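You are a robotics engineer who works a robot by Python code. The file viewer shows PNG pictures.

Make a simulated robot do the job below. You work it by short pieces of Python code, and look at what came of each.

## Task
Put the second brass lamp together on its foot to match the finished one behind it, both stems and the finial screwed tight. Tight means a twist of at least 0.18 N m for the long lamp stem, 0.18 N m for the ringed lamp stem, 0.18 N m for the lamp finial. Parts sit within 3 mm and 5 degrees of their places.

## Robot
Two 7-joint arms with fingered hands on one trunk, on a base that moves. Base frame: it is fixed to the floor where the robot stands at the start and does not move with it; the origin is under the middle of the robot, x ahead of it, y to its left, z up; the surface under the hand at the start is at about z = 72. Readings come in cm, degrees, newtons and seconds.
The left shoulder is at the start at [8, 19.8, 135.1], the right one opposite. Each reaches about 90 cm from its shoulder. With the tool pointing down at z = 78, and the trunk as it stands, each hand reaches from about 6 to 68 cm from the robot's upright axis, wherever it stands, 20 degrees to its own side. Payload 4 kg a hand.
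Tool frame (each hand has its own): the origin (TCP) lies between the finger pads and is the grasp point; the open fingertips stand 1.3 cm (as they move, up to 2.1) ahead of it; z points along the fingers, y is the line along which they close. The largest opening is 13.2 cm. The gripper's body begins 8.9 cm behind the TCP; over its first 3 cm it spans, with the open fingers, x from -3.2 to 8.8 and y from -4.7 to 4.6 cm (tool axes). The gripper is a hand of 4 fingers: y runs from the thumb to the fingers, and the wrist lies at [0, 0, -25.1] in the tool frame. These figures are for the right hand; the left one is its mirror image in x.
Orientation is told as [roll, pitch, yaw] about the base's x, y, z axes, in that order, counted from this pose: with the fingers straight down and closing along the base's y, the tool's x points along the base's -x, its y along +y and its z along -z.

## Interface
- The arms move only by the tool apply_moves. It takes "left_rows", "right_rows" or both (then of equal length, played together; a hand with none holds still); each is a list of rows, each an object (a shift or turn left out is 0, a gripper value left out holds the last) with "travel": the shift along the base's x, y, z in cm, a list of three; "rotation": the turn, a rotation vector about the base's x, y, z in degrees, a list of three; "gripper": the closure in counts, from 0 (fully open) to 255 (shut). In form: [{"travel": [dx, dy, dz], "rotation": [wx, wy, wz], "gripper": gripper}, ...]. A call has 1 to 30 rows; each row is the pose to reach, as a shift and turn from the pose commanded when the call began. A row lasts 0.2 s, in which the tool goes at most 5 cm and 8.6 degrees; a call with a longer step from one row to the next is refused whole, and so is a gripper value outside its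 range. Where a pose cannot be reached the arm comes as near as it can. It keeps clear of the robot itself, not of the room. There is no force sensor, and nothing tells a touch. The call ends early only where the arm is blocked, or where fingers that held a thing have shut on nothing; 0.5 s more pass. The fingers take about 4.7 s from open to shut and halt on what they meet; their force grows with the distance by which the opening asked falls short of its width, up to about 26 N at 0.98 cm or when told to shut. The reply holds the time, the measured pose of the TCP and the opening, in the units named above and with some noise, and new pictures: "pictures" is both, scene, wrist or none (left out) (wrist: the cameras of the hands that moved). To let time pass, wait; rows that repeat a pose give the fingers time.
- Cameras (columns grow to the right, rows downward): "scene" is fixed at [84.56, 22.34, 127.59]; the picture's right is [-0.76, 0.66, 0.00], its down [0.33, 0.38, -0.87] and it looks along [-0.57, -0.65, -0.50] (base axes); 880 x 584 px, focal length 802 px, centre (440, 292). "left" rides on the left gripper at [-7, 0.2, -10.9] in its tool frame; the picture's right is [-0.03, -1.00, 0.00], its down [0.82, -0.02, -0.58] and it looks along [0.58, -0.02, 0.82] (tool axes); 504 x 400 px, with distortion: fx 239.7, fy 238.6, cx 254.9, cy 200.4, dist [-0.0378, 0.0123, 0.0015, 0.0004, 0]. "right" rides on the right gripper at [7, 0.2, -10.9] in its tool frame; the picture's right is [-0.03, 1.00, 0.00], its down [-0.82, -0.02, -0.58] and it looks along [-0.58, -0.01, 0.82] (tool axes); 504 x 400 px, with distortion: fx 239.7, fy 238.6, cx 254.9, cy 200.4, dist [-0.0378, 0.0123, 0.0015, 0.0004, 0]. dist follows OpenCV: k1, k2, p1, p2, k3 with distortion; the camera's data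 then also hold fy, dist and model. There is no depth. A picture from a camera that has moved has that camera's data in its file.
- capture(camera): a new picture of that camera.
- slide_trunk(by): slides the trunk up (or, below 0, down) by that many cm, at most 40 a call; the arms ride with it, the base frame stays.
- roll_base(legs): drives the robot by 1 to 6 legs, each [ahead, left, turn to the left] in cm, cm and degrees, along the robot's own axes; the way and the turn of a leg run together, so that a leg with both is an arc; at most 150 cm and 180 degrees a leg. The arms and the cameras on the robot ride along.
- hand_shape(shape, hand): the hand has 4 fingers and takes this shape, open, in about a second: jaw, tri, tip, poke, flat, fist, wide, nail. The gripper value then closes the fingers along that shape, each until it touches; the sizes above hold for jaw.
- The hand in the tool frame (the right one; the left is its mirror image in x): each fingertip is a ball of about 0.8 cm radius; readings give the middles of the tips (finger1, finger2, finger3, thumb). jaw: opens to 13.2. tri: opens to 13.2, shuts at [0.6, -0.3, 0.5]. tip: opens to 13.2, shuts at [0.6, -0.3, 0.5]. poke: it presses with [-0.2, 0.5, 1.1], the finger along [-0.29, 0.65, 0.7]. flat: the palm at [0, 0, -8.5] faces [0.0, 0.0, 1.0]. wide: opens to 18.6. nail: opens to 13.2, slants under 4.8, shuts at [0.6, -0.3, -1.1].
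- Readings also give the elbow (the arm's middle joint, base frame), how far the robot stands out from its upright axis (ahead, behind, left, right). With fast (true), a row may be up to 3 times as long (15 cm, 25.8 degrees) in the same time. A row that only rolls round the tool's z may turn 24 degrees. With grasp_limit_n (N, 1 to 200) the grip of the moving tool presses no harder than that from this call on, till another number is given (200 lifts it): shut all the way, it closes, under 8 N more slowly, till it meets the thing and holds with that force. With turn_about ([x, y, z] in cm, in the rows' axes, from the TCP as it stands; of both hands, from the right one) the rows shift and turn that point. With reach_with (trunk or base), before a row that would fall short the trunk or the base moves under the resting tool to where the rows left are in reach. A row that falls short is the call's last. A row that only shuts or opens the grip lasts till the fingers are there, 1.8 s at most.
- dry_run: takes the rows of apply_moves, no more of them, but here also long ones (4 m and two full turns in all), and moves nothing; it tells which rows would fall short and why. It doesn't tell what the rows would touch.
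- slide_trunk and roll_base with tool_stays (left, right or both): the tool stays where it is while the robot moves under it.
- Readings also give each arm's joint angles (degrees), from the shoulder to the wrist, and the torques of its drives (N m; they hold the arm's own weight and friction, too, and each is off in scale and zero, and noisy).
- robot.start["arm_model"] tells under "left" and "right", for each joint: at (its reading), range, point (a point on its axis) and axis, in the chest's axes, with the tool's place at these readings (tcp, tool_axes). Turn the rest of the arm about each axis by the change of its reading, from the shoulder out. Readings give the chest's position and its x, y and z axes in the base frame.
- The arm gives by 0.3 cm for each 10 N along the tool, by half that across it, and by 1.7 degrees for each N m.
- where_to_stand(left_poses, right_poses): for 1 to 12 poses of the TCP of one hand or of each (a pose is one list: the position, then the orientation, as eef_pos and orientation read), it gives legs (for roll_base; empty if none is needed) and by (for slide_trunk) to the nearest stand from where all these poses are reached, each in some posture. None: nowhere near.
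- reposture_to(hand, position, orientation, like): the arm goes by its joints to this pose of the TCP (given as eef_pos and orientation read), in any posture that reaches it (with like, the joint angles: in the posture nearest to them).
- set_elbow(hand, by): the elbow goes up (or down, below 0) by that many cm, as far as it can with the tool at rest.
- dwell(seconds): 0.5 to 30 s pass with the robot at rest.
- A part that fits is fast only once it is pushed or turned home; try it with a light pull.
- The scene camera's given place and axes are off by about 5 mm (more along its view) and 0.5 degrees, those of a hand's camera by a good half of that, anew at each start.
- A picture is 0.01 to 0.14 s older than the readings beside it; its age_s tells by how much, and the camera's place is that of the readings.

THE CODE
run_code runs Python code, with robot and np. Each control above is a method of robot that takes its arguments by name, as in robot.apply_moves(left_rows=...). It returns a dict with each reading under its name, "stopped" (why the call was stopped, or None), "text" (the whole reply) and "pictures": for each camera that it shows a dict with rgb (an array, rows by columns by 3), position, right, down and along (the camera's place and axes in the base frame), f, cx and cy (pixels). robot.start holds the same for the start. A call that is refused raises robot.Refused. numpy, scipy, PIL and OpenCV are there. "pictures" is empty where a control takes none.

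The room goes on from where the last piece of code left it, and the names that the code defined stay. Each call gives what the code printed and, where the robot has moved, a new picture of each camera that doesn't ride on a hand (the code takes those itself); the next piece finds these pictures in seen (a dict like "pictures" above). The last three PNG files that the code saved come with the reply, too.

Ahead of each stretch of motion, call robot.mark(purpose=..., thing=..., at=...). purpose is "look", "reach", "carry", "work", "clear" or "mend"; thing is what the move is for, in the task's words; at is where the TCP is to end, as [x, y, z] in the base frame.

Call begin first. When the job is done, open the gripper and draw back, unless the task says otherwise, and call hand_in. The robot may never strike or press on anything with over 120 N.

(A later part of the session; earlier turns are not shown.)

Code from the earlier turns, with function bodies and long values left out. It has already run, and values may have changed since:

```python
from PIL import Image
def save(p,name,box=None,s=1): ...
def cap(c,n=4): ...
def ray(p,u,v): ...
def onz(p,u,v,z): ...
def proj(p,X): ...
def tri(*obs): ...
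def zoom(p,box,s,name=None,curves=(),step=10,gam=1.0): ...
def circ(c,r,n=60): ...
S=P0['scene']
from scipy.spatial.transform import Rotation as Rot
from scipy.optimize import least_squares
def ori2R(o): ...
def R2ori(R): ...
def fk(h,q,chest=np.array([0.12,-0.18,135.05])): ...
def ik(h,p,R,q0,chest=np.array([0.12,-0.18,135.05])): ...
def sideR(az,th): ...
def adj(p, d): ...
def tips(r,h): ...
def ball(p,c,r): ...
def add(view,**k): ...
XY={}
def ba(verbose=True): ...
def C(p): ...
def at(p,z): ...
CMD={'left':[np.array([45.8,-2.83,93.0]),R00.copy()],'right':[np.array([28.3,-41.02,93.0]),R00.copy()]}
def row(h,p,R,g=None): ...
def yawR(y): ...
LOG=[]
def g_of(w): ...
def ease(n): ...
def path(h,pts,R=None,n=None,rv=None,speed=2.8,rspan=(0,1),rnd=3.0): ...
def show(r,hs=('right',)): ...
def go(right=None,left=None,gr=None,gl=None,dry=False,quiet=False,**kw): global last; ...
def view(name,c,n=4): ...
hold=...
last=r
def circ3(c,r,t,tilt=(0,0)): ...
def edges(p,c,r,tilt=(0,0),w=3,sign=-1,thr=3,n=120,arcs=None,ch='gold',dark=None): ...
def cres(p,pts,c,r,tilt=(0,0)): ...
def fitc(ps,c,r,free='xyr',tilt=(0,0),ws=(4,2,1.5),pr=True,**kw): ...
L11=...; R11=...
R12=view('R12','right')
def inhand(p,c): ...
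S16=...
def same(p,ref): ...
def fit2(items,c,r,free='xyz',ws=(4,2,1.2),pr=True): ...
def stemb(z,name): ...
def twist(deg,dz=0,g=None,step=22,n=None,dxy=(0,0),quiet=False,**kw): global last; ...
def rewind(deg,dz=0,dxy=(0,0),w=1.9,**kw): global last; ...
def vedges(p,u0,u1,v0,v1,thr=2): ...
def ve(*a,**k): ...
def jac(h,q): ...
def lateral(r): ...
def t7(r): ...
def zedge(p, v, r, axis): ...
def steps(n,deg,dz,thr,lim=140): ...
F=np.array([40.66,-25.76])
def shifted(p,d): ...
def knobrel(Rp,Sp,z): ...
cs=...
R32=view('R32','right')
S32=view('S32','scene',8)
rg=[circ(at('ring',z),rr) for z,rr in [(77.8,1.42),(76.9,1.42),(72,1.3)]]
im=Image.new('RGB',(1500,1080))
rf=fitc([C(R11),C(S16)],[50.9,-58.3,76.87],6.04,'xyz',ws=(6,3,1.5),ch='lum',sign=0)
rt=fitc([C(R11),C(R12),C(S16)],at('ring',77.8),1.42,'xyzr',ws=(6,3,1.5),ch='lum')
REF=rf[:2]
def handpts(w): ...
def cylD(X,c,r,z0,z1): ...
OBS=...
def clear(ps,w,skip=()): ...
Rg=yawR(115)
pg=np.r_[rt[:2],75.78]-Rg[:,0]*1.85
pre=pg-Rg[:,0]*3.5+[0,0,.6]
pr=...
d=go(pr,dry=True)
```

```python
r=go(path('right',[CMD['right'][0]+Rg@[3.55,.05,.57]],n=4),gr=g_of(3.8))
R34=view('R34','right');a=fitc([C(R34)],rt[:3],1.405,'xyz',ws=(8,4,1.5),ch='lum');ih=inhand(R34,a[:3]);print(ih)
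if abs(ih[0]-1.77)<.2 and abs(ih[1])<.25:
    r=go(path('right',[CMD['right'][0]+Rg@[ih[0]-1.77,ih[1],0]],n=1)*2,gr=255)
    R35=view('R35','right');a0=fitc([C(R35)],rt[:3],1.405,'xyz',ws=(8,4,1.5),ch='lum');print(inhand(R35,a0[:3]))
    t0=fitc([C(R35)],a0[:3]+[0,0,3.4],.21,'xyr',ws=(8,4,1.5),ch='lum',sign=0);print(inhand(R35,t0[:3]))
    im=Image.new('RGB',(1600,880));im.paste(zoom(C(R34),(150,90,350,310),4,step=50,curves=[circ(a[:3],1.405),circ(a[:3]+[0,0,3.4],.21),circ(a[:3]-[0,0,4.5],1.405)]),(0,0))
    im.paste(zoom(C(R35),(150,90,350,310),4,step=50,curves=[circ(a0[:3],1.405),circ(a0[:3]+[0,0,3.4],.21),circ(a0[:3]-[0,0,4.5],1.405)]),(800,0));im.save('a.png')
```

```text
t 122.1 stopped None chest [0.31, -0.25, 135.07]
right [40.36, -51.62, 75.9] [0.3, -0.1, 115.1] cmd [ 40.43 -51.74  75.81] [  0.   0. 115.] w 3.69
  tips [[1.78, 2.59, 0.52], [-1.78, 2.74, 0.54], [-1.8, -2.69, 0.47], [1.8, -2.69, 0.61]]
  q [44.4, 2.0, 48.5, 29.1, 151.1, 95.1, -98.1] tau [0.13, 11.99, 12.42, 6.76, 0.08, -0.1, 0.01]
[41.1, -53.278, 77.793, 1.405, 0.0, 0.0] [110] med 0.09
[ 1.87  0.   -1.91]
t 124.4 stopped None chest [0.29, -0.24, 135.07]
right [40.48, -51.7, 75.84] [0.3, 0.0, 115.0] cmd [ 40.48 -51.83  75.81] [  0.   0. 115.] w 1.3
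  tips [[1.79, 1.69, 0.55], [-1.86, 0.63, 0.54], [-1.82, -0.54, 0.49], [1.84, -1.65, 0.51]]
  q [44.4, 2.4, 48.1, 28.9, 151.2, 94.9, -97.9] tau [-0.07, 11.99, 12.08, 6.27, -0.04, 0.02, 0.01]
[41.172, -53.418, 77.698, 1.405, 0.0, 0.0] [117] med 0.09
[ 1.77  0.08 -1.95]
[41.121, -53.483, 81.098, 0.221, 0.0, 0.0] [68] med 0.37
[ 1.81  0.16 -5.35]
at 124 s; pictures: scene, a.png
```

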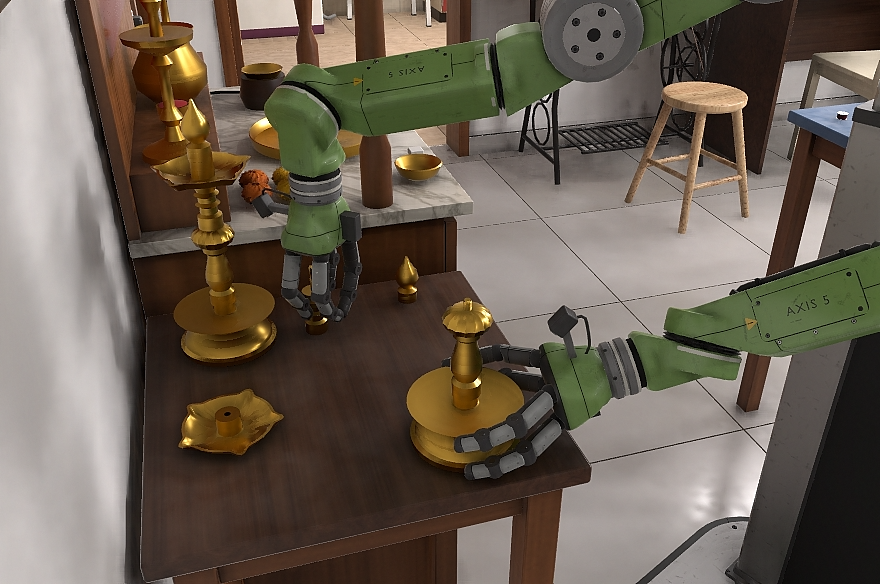

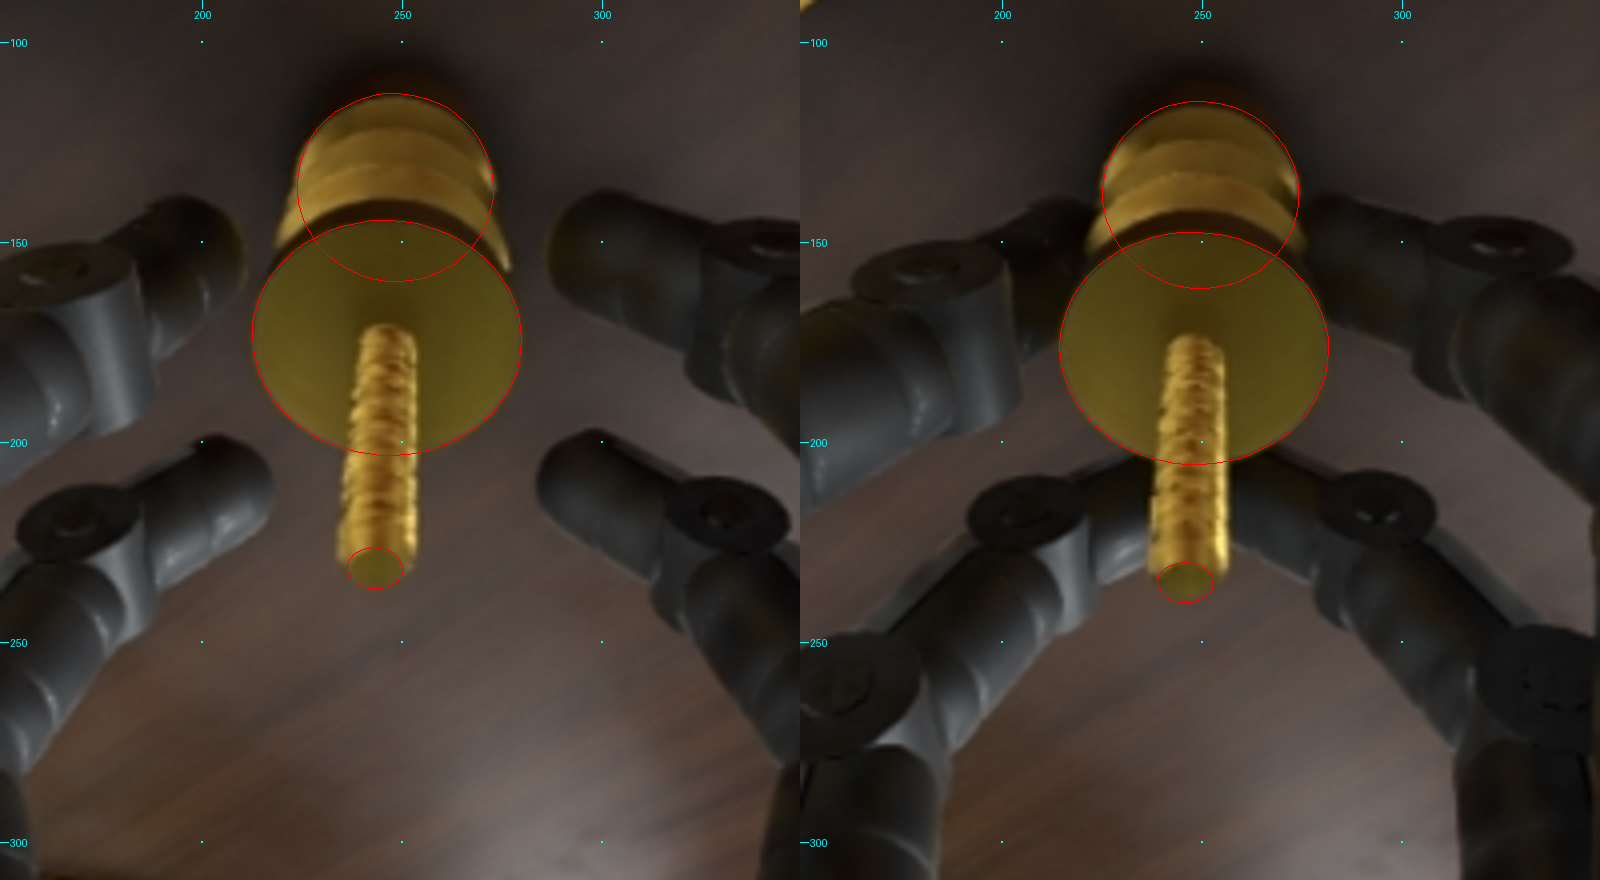

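```python
F=np.array([40.65,-25.70]);OFF=np.array([1.82,0.03,0])
Ry=yawR(187);tgt=np.r_[F,93.4]-Ry@OFF
p0=CMD['right'][0]
pr=path('right',[p0+[0,0,2.5],p0+[-2.5,7,6],tgt+[0,-7,1.8],tgt+[0,0,1.8],tgt],Ry,rspan=(.3,.95),n=20,rnd=2.5)
print(clear(pr,2.0))
d=go(pr,dry=True)
if 'every row' in d['text']:
    robot.mark(purpose='carry',thing='ringed lamp stem',at=list(map(float,tgt-[0,0,1.2])))
    r=go(pr)
    R36=view('R36','right');S36=view('S36','scene',8)
    a=fitc([C(R36)],np.r_[F,95.35],1.405,'xyz',ws=(8,4,1.5),ch='lum',sign=0);print(inhand(R36,a[:3]))
    zoom(C(R36),(170,70,330,250),6,'a.png',step=50,curves=[circ(a[:3],1.405),circ(a[:3]+[0,0,3.4],.21),circ(a[:3]-[0,0,4.5],1.405),circ(cs[:3]+[0,0,1.2],2.47)])
    zoom(C(S36),(420,200,520,345),8,'b.png',curves=[circ(a[:3],1.405),circ(a[:3]-[0,0,5.8],1.405),circ(cs[:3]+[0,0,3.4],.32)],gam=.8)
```

```text
{'refplate': 1.83, 'refstem': 2.89, 'refbowl': 1.36, 'new': 3.25, 'fin': 5.4, 'lcam': 5.46}
20 every row is in reach
right fingertips at the last pose, as now bent (base frame): [[40.9, -27.3, 93.0], [37.2, -26.7, 93.0], [37.0, -25.5, 93.0], [40.5, -23.9, 93.0]]
STOPPED time_s: 129.0
left_eef_pos: [40.79, -25.69, 74.9]
left_orientation: [-2.0, -72.8, -33.6]
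left_gripper_width: 11.04
left_shape: jaw
left_fingertips: [[-1.75, 6.14, 0.51], [1.74, 6.39, 0.47], [1.76, -6.2, 0.46], [-1.91, -6.45, 0.65]]
left_joint angles: [-67.4, 19.7, -12.7, 47.5, 55.1, 39.0, 30.0]
left_joint torques: [-0.89, 13.16, 7.41, 7.18, -1.02, 0.29, -0.14]
left_elbow: [12.63, 9.39, 102.95]
right_eef_pos: [38.97, -28.95, 95.33]
right_orientation: [-0.1, -0.3, 179.0]
right_gripper_width: 1.2
right_shape: tri
right_fingertips: [[1.71, 1.59, 0.58], [-1.8, 0.51, 0.32], [-1.78, -0.45, 0.45], [1.76, -1.41, 0.36]]
right_joint angles: [16.3, -41.1, 82.0, 72.0, 119.1, 148.8, -166.1]
right_joint torques: [-0.09, 6.7, 12.86, 7.19, -0.02, 0.03, 0.08]
right_elbow: [10.91, -20.15, 112.14]
right joints allow a turn about the tool's z of: [350.0, 0.0]
trunk travel left (down, up): [-76.0, 8.0]
robot x, y, heading: [-0.26, -0.24, 0.1]
stands out: [48.5, 27.5, 28.4, 34.6]
chest position: [0.1, -0.22, 135.07]
chest axes: [[1.0, 0.0001, -0.0015], [-0.0001, 1.0, 0.0015], [0.0015, -0.0015, 1.0]]
stopped in row 18 (right hand): the arm was blocked (arm near the robot's body); the commanded pose is now the measured one
t 129.0 stopped stopped in row 18 (right hand): the arm was blocked (arm near the robot's body); the commanded pose is now the measured one chest [0.1, -0.22, 135.07]
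right [38.97, -28.95, 95.33] [-0.1, -0.3, 179.0] cmd [ 38.84 -25.89  93.4 ] [   0.    0. -173.] w 1.2
  tips [[1.71, 1.59, 0.58], [-1.8, 0.51, 0.32], [-1.78, -0.45, 0.45], [1.76, -1.41, 0.36]]
  q [16.3, -41.1, 82.0, 72.0, 119.1, 148.8, -166.1] tau [-0.09, 6.7, 12.86, 7.19, -0.02, 0.03, 0.08]
[40.678, -25.927, 96.099, 1.405, 0.0, 0.0] [42] med 0.36
[ 1.54 -2.97 -0.8 ]
at 129 s; pictures: scene, a.png, b.png
```

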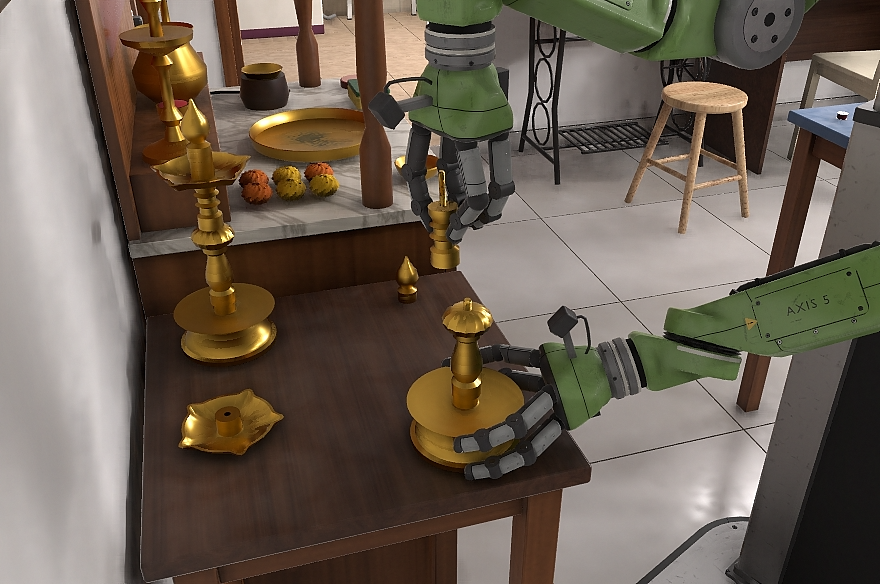

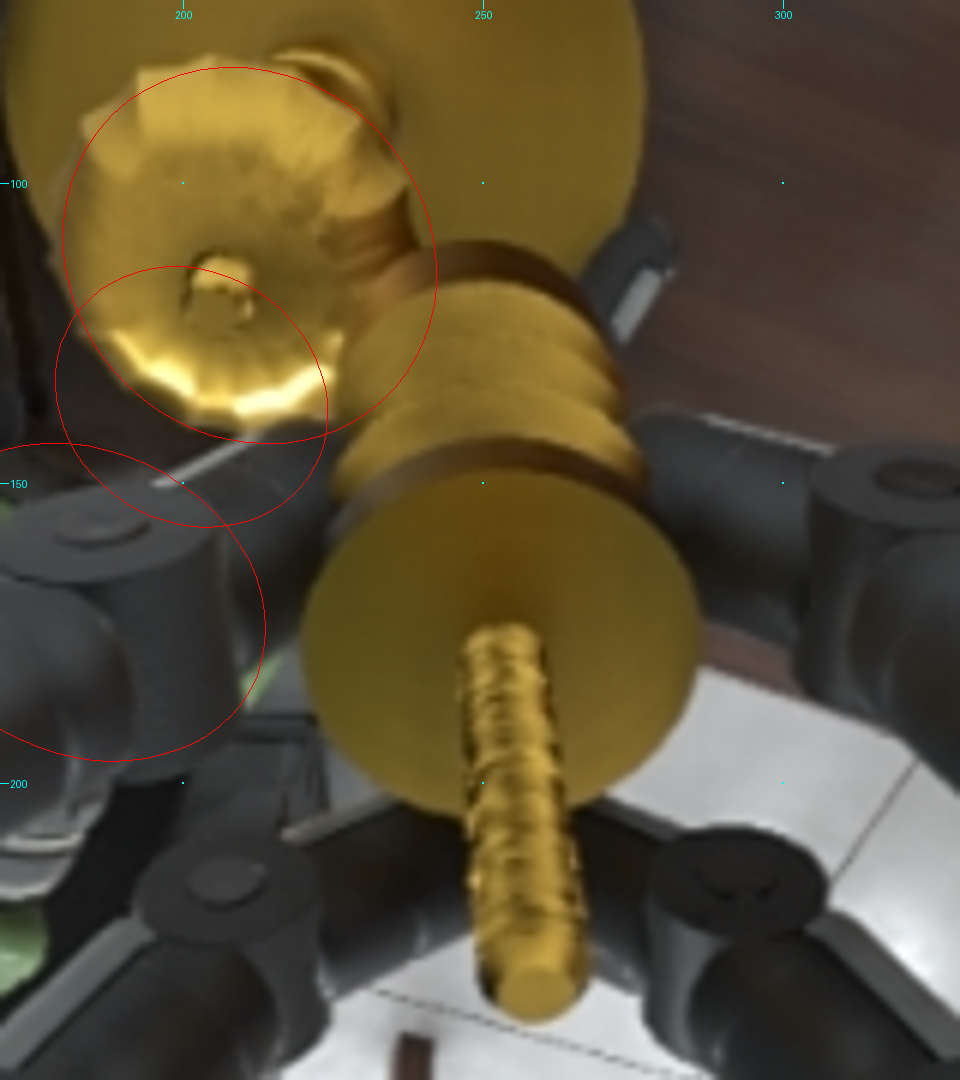

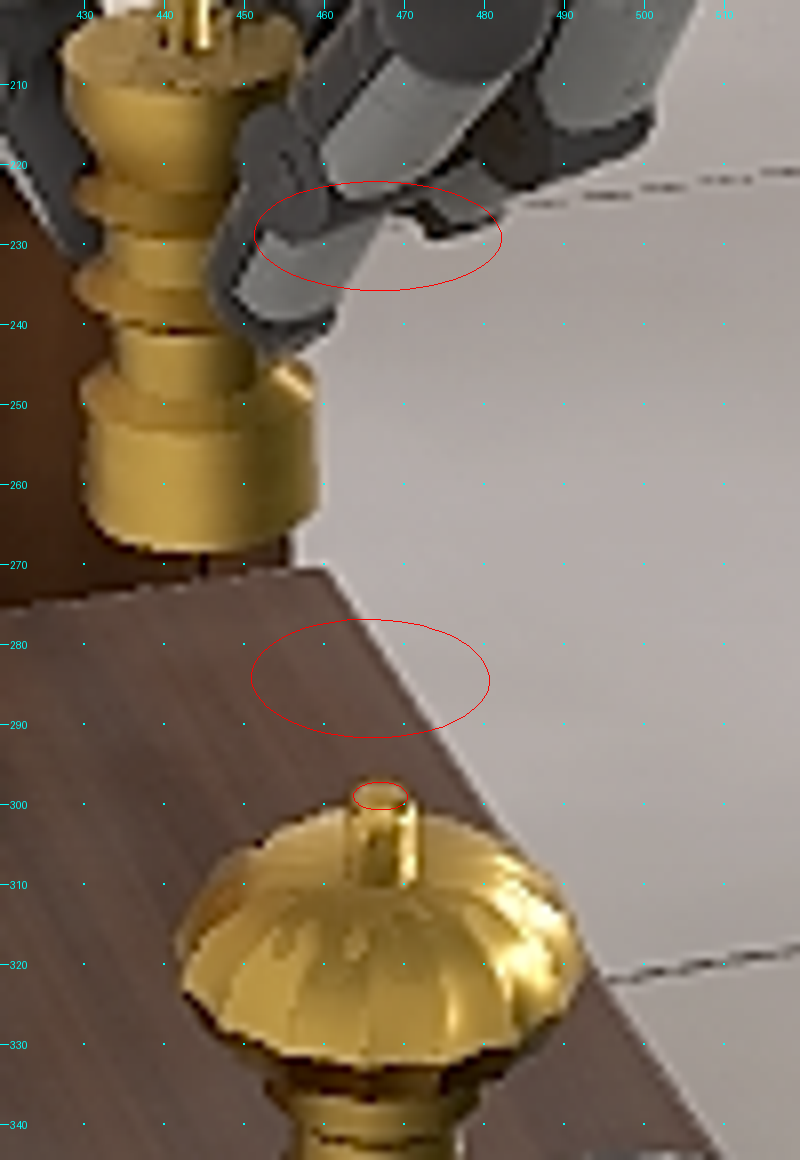

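```python
CMD['right']=[np.array(last['right_eef_pos']),ori2R(last['right_orientation'])]
def axis_of(t): return Rot.from_rotvec([t[0],t[1],0],degrees=True).apply([0,0,1])
def fitpart(Rp,Sp,feats,x0,fixed=(),ws=(5,2.5,1.3),sig=.1):
    """feats: (cam,h,r,kw) on the held part; fixed: (centre,r,kw) seen by the hand camera. x: bottom centre, tilt, hand-camera shift"""
    x=np.r_[x0,0,0,0].astype(float)[:8];Rc,Sc=C(Rp),C(Sp)
    def items(x):
        Rs=shifted(Rc,x[5:8]);ax=axis_of(x[3:5])
        return [((Rs if c=='R' else Sc),x[:3]+ax*h,r,x[3:5],kw) for c,h,r,kw in feats]+[(Rs,np.array(c),r,(0,0),kw) for c,r,kw in fixed]
    for w in ws:
        E=[edges(p,c,r,t,w=w*(1 if 'dist' in p else .7)+.3,**{'ch':'lum','n':72,**kw}) for p,c,r,t,kw in items(x)]
        def f(x): return np.concatenate([cres(p,e,c,r,t) for (p,c,r,t,kw),e in zip(items(x),E) if len(e)]+[x[5:8]/sig*.3])
        s=least_squares(f,x,loss='cauchy',f_scale=w/4,jac='3-point');x=s.x
    print('bottom',x[:3],'tilt',x[3:5],'cam shift',x[5:8],[len(e) for e in E],[round(float(np.median(np.abs(cres(p,e,c,r,t)))),2) if len(e) else None for (p,c,r,t,kw),e in zip(items(x),E)])
    T=np.linspace(0,6.3,60);it=items(x)
    return x,shifted(Rc,x[5:8]),[circ3(c,r,T,t) for p,c,r,t,kw in it if 'dist' in p],[circ3(c,r,T,t) for p,c,r,t,kw in it if 'dist' not in p]
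def camaz():
    x=CMD['right'][1][:,0];return np.degrees(np.arctan2(x[1],x[0]))
def ringfeats():
    az=camaz()
    return [('R',5.78,1.405,dict(sign=0,thr=2)),('R',9.18,.21,dict(sign=0,thr=1.5,arcs=[(az+110,az+250)])),('R',0,1.405,dict(sign=1,arcs=[(az-50,az+50)],thr=2)),('R',1.3,1.405,dict(sign=-1,arcs=[(az-50,az+50)])),
            ('S',0,1.405,dict(sign=-1,ch='gold',arcs=[(-35,130)])),('S',5.78,1.405,dict(sign=0,thr=2))]
a=fitc([C(R36)],[40.75,-29.2,97.3],1.405,'xyz',ws=(8,4,1.5),ch='lum',sign=0);print(inhand(R36,a[:3]))
tp=onz(C(R36),258.5,235.3,a[2]+3.39);ax=(tp-a[:3])/3.4;print(ax)
PL=(np.array([40.72,-25.77,76.86]),6.04,dict(ch='gold',sign=-1))
x,Rs,cR,cS=fitpart(R36,S36,ringfeats(),np.r_[a[:3]-ax*5.78,-np.degrees(ax[1]),np.degrees(ax[0])],[PL])
zoom(Rs,(170,70,330,250),6,'a.png',step=50,curves=cR+[circ(cs[:3]+[0,0,1.2],2.47),circ(cs[:3]+[0,0,3.4],.31)])
zoom(C(S36),(410,160,520,345),6,'b.png',curves=cS+[circ(cs[:3]+[0,0,3.4],.32),circ(x[:3]+axis_of(x[3:5])*9.18,.21)],gam=.8)
print('in hand bottom',inhand(shifted(R36,x[5:8]),x[:3]),'top',inhand(shifted(R36,x[5:8]),x[:3]+axis_of(x[3:5])*5.78))
```

```text
[41.25, -29.094, 97.866, 1.405, 0.0, 0.0] [79] med 0.28
[ 2.17  0.18 -2.58]
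[ 0.06 -0.09  1.  ]
bottom [ 40.7  -28.92  91.51] tilt [3.49 0.47] cam shift [-0.05 -0.08  0.06] [65, 28, 14, 19, 34, 67, 51] [0.18, 0.1, 0.38, 0.45, 0.32, 0.25, 0.33]
in hand bottom [ 1.7  -0.05  3.84] top [ 1.72  0.29 -1.93]
at 129 s; pictures: a.png, b.png
```

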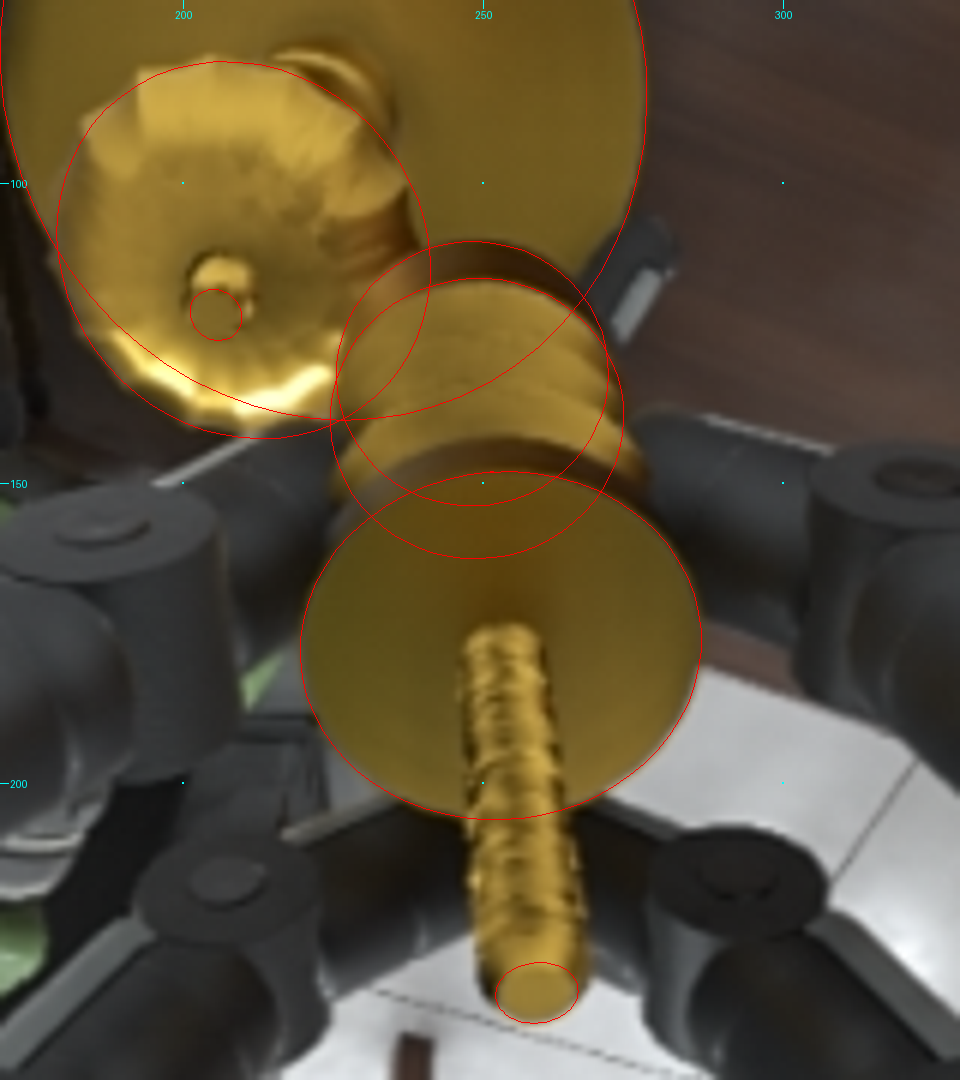

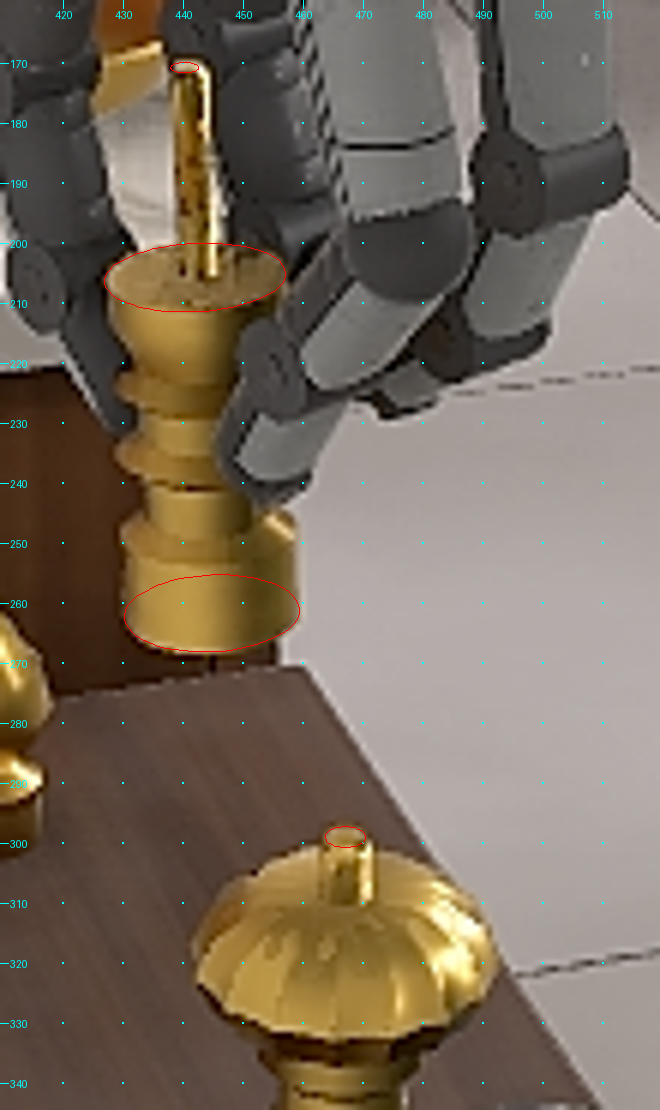

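```python
F=np.array([40.65,-25.77])
def retarget(x,goal,dyaw=0,gain=1.):
    """commanded pose that makes the held part upright with its bottom at goal"""
    dR=Rot.from_rotvec([0,0,dyaw],degrees=True).as_matrix()@Rot.from_rotvec([-x[3]*gain,-x[4]*gain,0],degrees=True).as_matrix()
    return np.array(goal)+dR@(CMD['right'][0]-x[:3]),dR@CMD['right'][1]
p,R=retarget(x,np.r_[F,89.25],-19)
pr=path('right',[p+[0,0,1.2],p],R,n=7)
d=go(pr,dry=True)
def ringlook(name,z,tilt=(0,0)):
    Rp=view('R'+name,'right');Sp=view('S'+name,'scene',8)
    x,Rs,cR,cS=fitpart(Rp,Sp,ringfeats(),np.r_[F,z,tilt],[PL])
    im=Image.new('RGB',(1600,1080))
    im.paste(zoom(Rs,(170,70,330,250),6,step=50,curves=cR+[circ(cs[:3]+[0,0,1.2],2.47),circ(cs[:3]+[0,0,3.4],.31)]),(0,0))
    im.paste(zoom(C(Sp),(427,205,507,340),8,curves=cS+[circ(cs[:3]+[0,0,3.4],.32),circ(cs[:3]+[0,0,1.2],2.47),circ(x[:3]+axis_of(x[3:5])*9.18,.21)],gam=.8),(960,0));im.save('a.png')
    q=shifted(Rp,x[5:8]);print('in hand bottom',inhand(q,x[:3]),'top',inhand(q,x[:3]+axis_of(x[3:5])*5.78));return x
if 'every row' in d['text']:
    r=go(pr);x=ringlook('37',89.25)
```

```text
7 every row is in reach
right fingertips at the last pose, as now bent (base frame): [[40.2, -27.1, 92.7], [37.2, -24.9, 92.7], [37.6, -23.9, 92.6], [41.3, -24.3, 92.6]]
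t 130.8 stopped None chest [0.01, -0.17, 135.07]
right [39.14, -24.99, 93.11] [3.4, 0.5, 160.1] cmd [ 39.05 -25.    93.05] [  3.38   0.23 160.  ] w 1.2
  tips [[1.71, 1.59, 0.58], [-1.8, 0.51, 0.32], [-1.78, -0.45, 0.45], [1.76, -1.41, 0.36]]
  q [6.5, -39.2, 73.2, 77.8, 117.6, 146.2, -136.7] tau [-0.07, 5.99, 12.37, 7.87, -0.07, -0.18, 0.07]
bottom [ 40.78 -25.74  89.21] tilt [-0.03  0.08] cam shift [-0.06 -0.08  0.12] [66, 28, 7, 20, 27, 54, 55] [0.2, 0.16, 0.67, 0.15, 0.27, 0.23, 0.17]
in hand bottom [ 1.68 -0.04  3.82] top [ 1.73  0.28 -1.95]
at 131 s; pictures: scene, a.png
```

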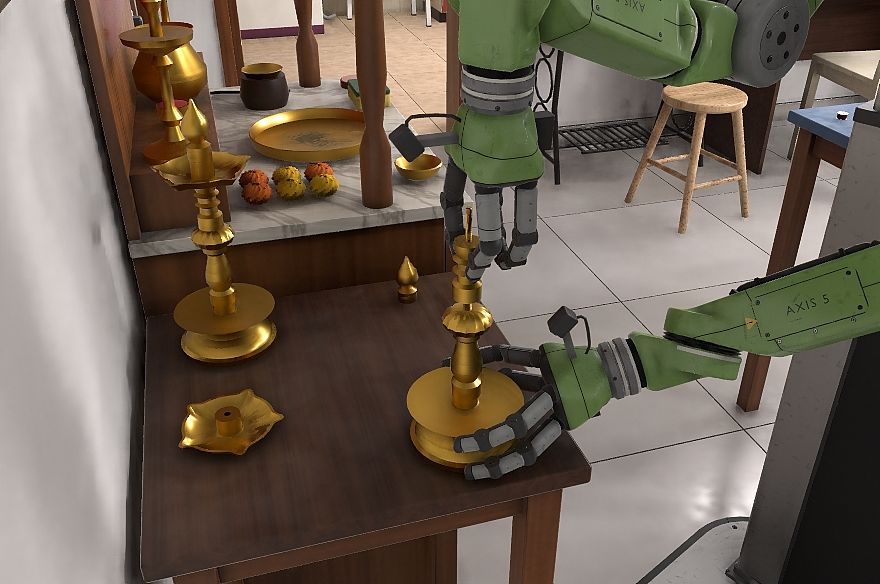

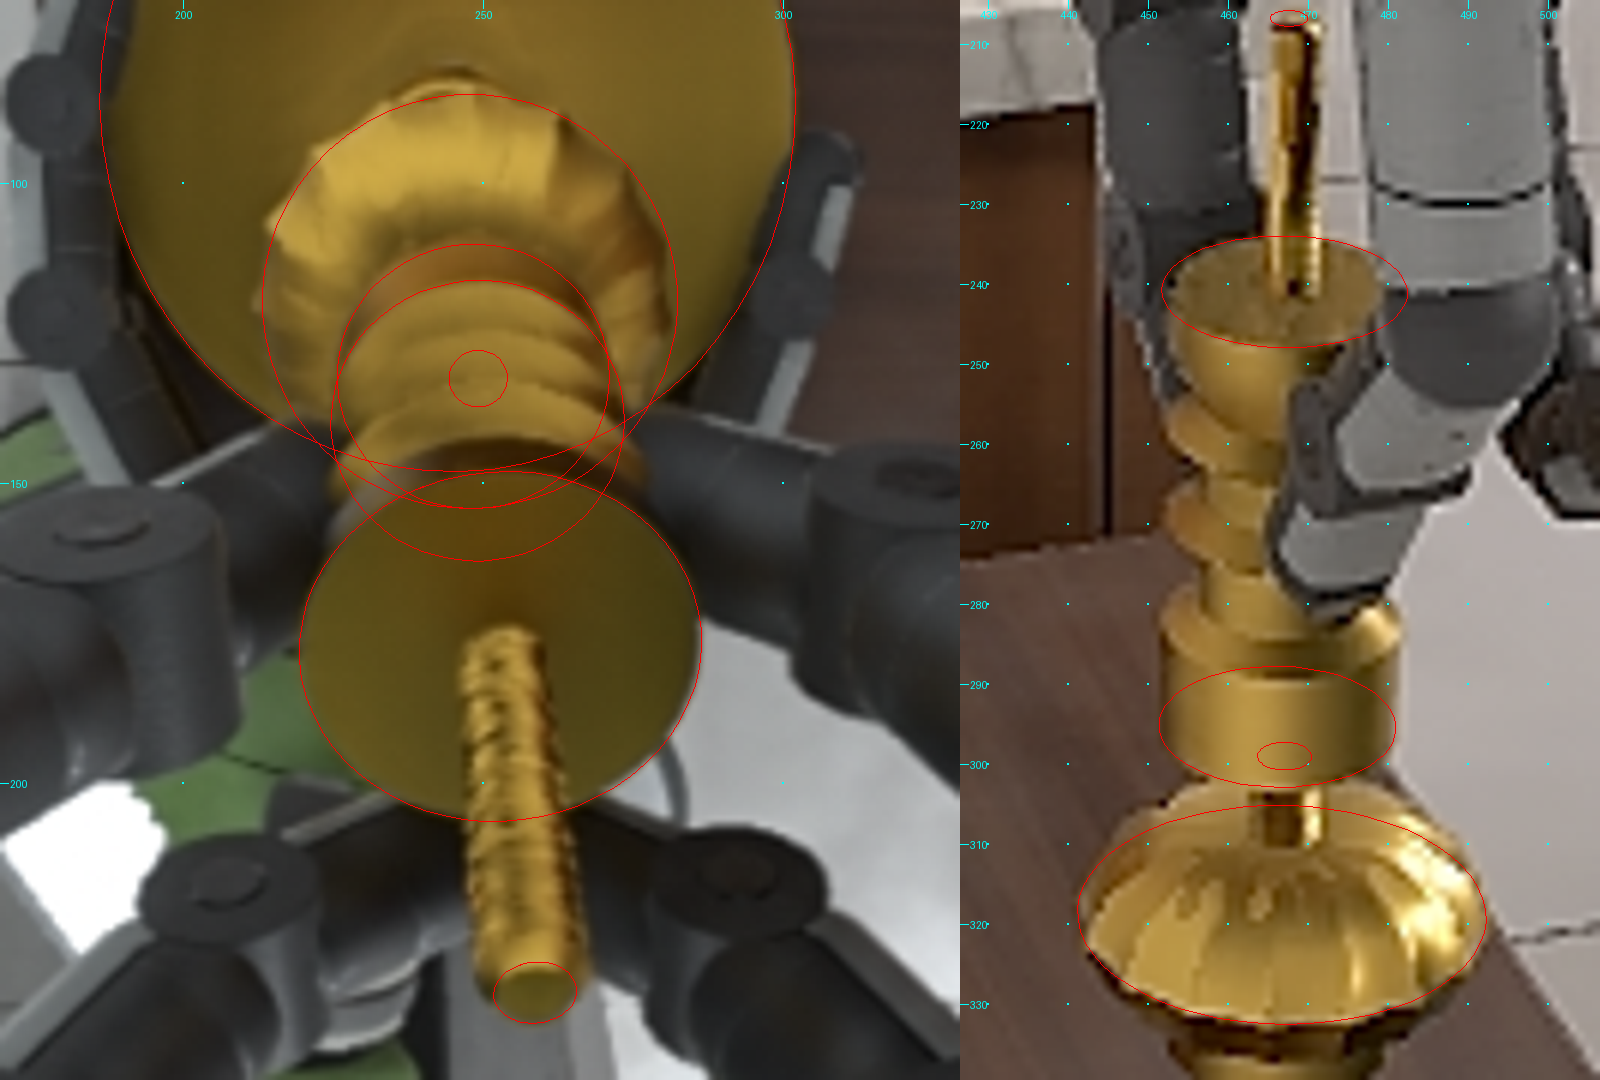

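```python
r=go(path('right',[CMD['right'][0]+[-.08,.06,-.3],CMD['right'][0]+[-.08,.06,-1.05]],n=4))
x=ringlook('38',88.35)
```

```text
t 132.0 stopped None chest [-0.01, -0.19, 135.07]
right [39.07, -24.88, 92.08] [3.4, 0.6, 160.2] cmd [ 38.97 -24.94  92.  ] [  3.38   0.23 160.  ] w 1.15
  tips [[1.71, 1.59, 0.58], [-1.8, 0.51, 0.32], [-1.78, -0.45, 0.45], [1.76, -1.41, 0.36]]
  q [6.6, -38.6, 70.9, 78.7, 119.2, 144.3, -135.3] tau [-0.14, 5.07, 11.19, 7.03, 0.23, 0.09, 0.05]
bottom [ 40.67 -25.76  88.29] tilt [0.35 0.34] cam shift [ 0.08 -0.1   0.04] [60, 27, 1, 17, 16, 52, 52] [0.14, 0.11, 0.97, 0.23, 0.5, 0.24, 0.16]
in hand bottom [ 1.66 -0.05  3.83] top [ 1.76  0.29 -1.94]
at 132 s; pictures: scene, a.png
```

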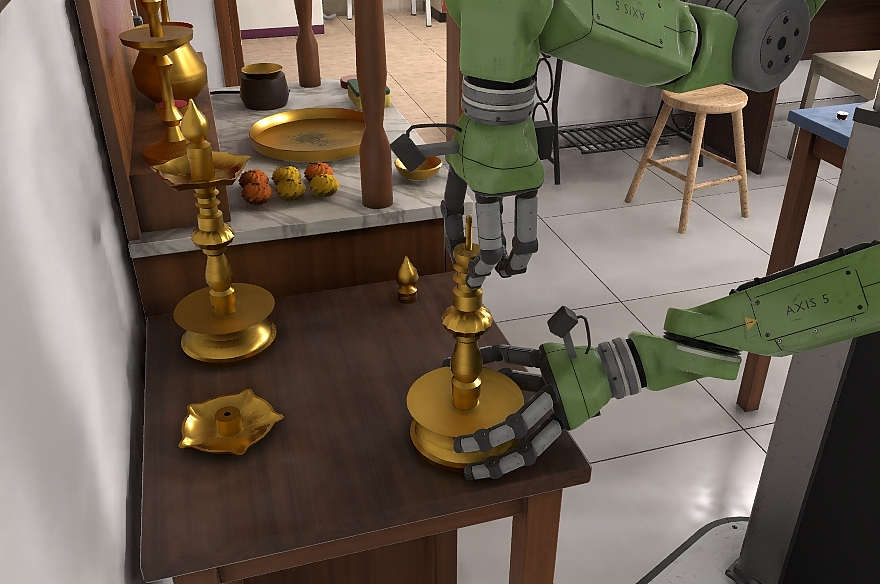

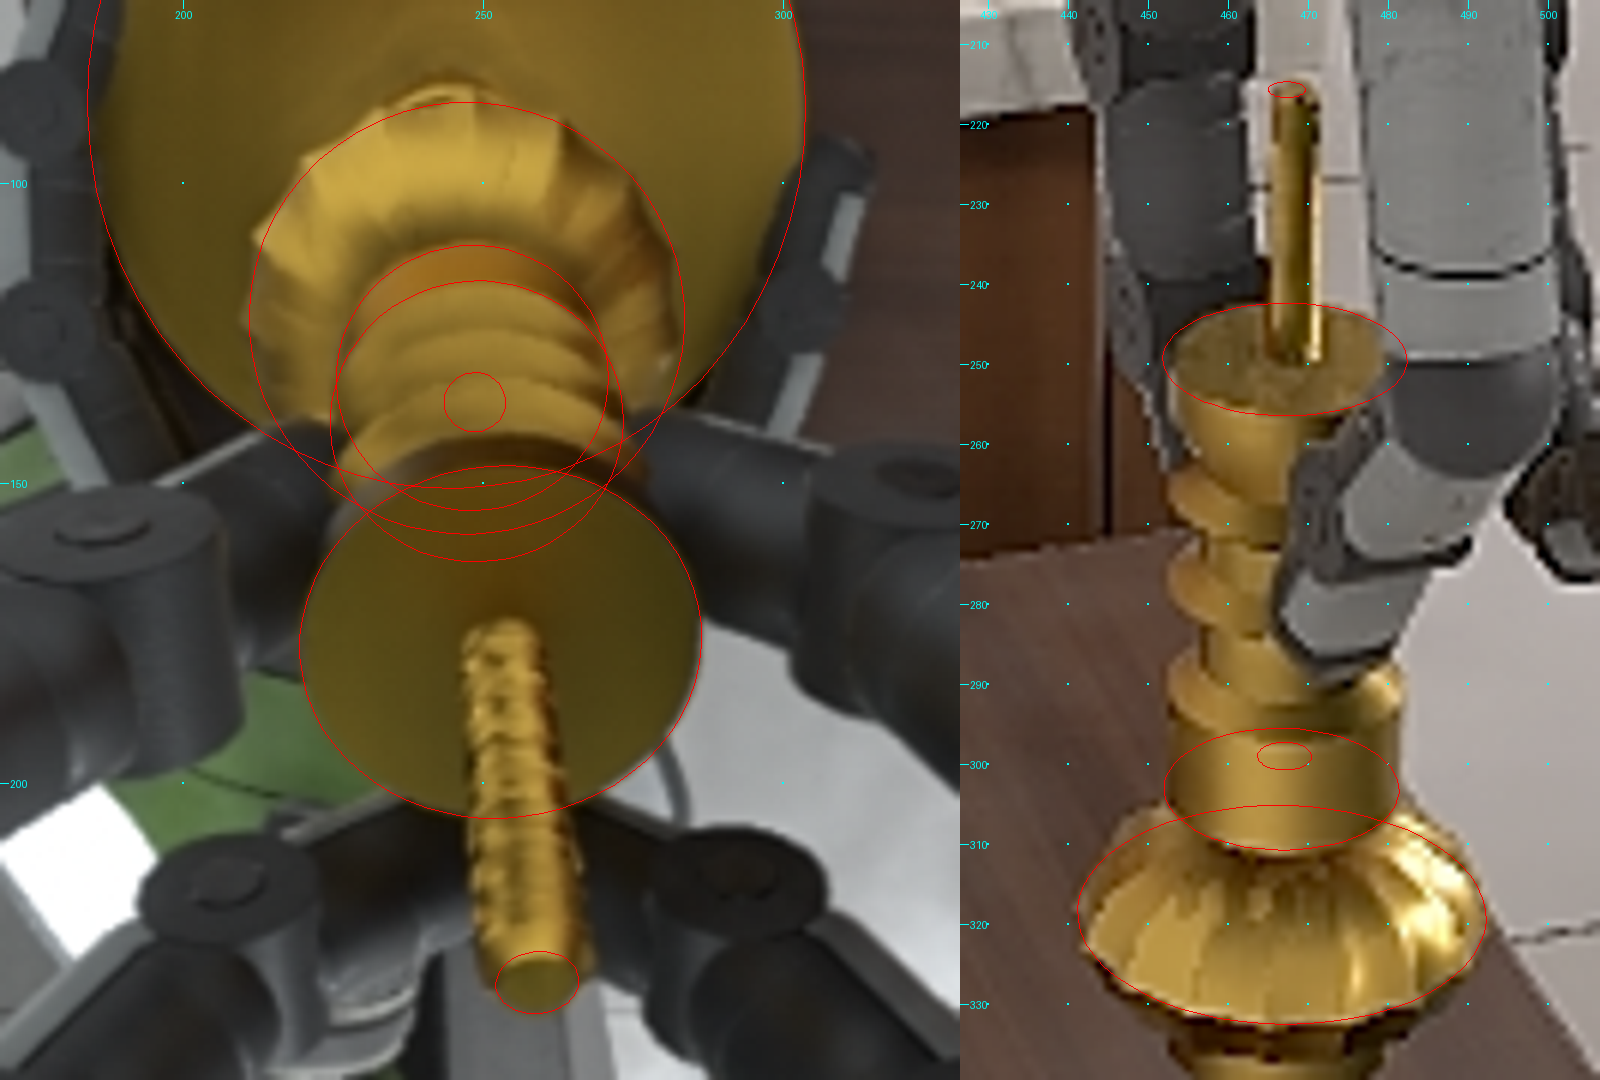

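```python
def orbit(deg,dz=0,step=14,off=(1.75,.11,.5),axis=None,level=False,n=None):
    p0,R0_=CMD['right'];off=np.array(off);c0=p0+R0_@off
    c1=c0+[0,0,dz]
    if axis is not None: c1[:2]=axis
    if n is None: n=int(np.ceil(abs(deg)/step))+(2 if abs(deg)>60 else 0)
    w=np.ones(n)
    if n>5: w[[0,-1]]=1/3;w[[1,-2]]=2/3
    e=np.cumsum(w)/w.sum();z=R0_[:,2];lv=np.cross(z,[0,0,-1.]) if level else np.zeros(3);out=[]
    for s in e:
        R=Rot.from_rotvec([0,0,deg*s],degrees=True).as_matrix()@Rot.from_rotvec(lv*s).as_matrix()@R0_
        out.append((c0+(c1-c0)*s-R@off,R))
    return out
def resync(r):
    if r['stopped']:
        CMD['right']=[np.array(r['right_eef_pos']),ori2R(r['right_orientation'])]
AX=np.array([40.61,-25.64])
print(CMD['right'][0]+CMD['right'][1]@[1.75,.11,.5])
pr=orbit(-292,-.14,axis=AX,step=12)
d=go(pr,dry=True)
if 'every row' in d['text']:
    robot.mark(purpose='work',thing='ringed lamp stem',at=list(map(float,pr[-1][0])))
    r=go(pr,fast=True);resync(r);print(lateral(r))
    x=ringlook('39',88.2)
```

```text
[ 40.57 -25.67  91.51]
27 right hand would fall short: row 17, 18, 19, 20, 21, 22, 23, 24, 25, 26, 27 (row 17: the arm would meet the robot's body; short by 0.1 cm and 126.0 degrees; another posture of the arm reaches the last pose; with reach_with the robot looks for a place from which the rows are in reach)
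right fingertips at the last pose, as now bent (base frame): [[41.8, -26.6, 91.5], [38.6, -28.5, 91.5], [37.8, -27.8, 91.4], [39.6, -24.6, 91.4]]
at 132 s; pictures: scene
```

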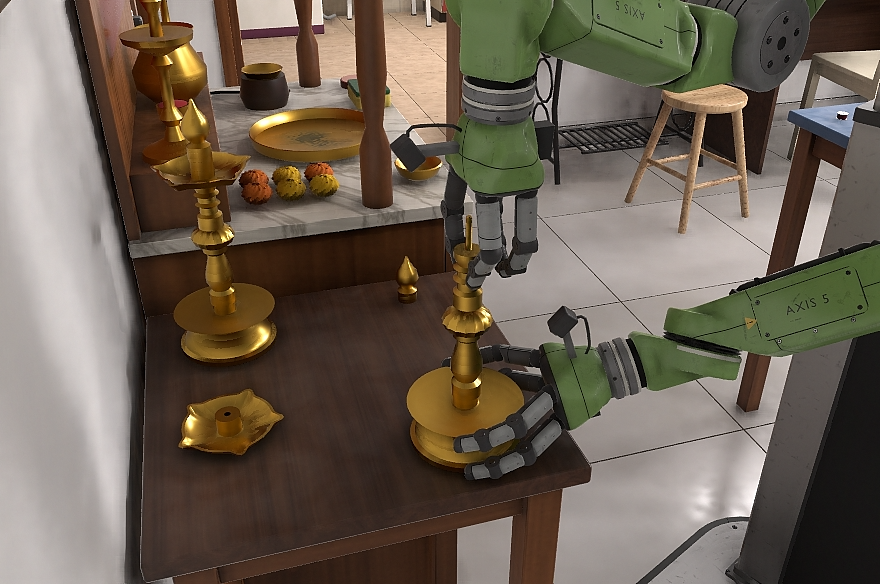

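```python
def mkrows(h,ps,g):
    gs=g if isinstance(g,(list,np.ndarray)) else [g]*len(ps);rows=[];prev=np.zeros(3)
    for (p,R),x_ in zip(ps,gs):
        d=row(h,p,R,x_);v=np.array(d['rotation']);n=np.linalg.norm(v)
        if n>1e-6:
            alt=v*(1-360/n)
            if np.linalg.norm(alt-prev)<np.linalg.norm(v-prev): v=alt
        d['rotation']=[float(k) for k in v];prev=v;rows.append(d)
    return rows
def go(right=None,left=None,gr=None,gl=None,dry=False,quiet=False,**kw):
    global last
    a={h+'_rows':mkrows(h,ps,g) for h,ps,g in (('right',right,gr),('left',left,gl)) if ps is not None}
    if dry:
        r=robot.dry_run(**a);print(len(right or left),r['text'].split('\n')[0]);return r
    r=robot.apply_moves(**a,**kw);last=r
    for h,ps in (('right',right),('left',left)):
        if ps is not None:
            CMD[h]=[ps[-1][0].copy(),ps[-1][1].copy()] if not r['stopped'] else [np.array(r[h+'_eef_pos']),ori2R(r[h+'_orientation'])]
    LOG.append((r,{h:[CMD[h][0].copy(),CMD[h][1].copy()] for h in CMD}))
    if r['stopped']: print('STOPPED',r['stopped'])
    if not quiet: show(r,[h for h,ps in (('right',right),('left',left)) if ps is not None])
    return r
AX=np.array([40.60,-25.66])
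pr=orbit(-292,-.14,axis=AX,step=12)
d=go(pr,dry=True)
if 'every row' in d['text']:
    robot.mark(purpose='work',thing='ringed lamp stem',at=list(map(float,pr[-1][0])))
    r=go(pr,fast=True);print(lateral(r))
    x=ringlook('39',88.2)
```

```text
27 every row is in reach
t 137.9 stopped None chest [0.09, -0.22, 135.07]
right [39.33, -26.77, 91.99] [3.5, 0.7, -132.1] cmd [ 39.32 -26.87  91.86] [   3.38    0.23 -132.  ] w 1.12
  tips [[1.71, 1.59, 0.58], [-1.8, 0.51, 0.32], [-1.78, -0.45, 0.45], [1.87, -1.51, 0.4]]
  q [11.7, -25.7, 46.6, 98.2, 111.8, 155.8, 143.1] tau [-0.3, 4.02, 8.38, 5.4, 0.33, 0.35, -0.05]
[-1.37  1.65  0.06]
bottom [ 40.67 -25.7   88.24] tilt [-0.33  0.37] cam shift [-0.01  0.   -0.01] [56, 21, 6, 13, 18, 69, 54] [0.19, 0.16, 0.69, 0.2, 0.52, 0.22, 0.36]
in hand bottom [ 1.67 -0.03  3.81] top [ 1.78  0.32 -1.96]
at 138 s; pictures: scene, a.png
```

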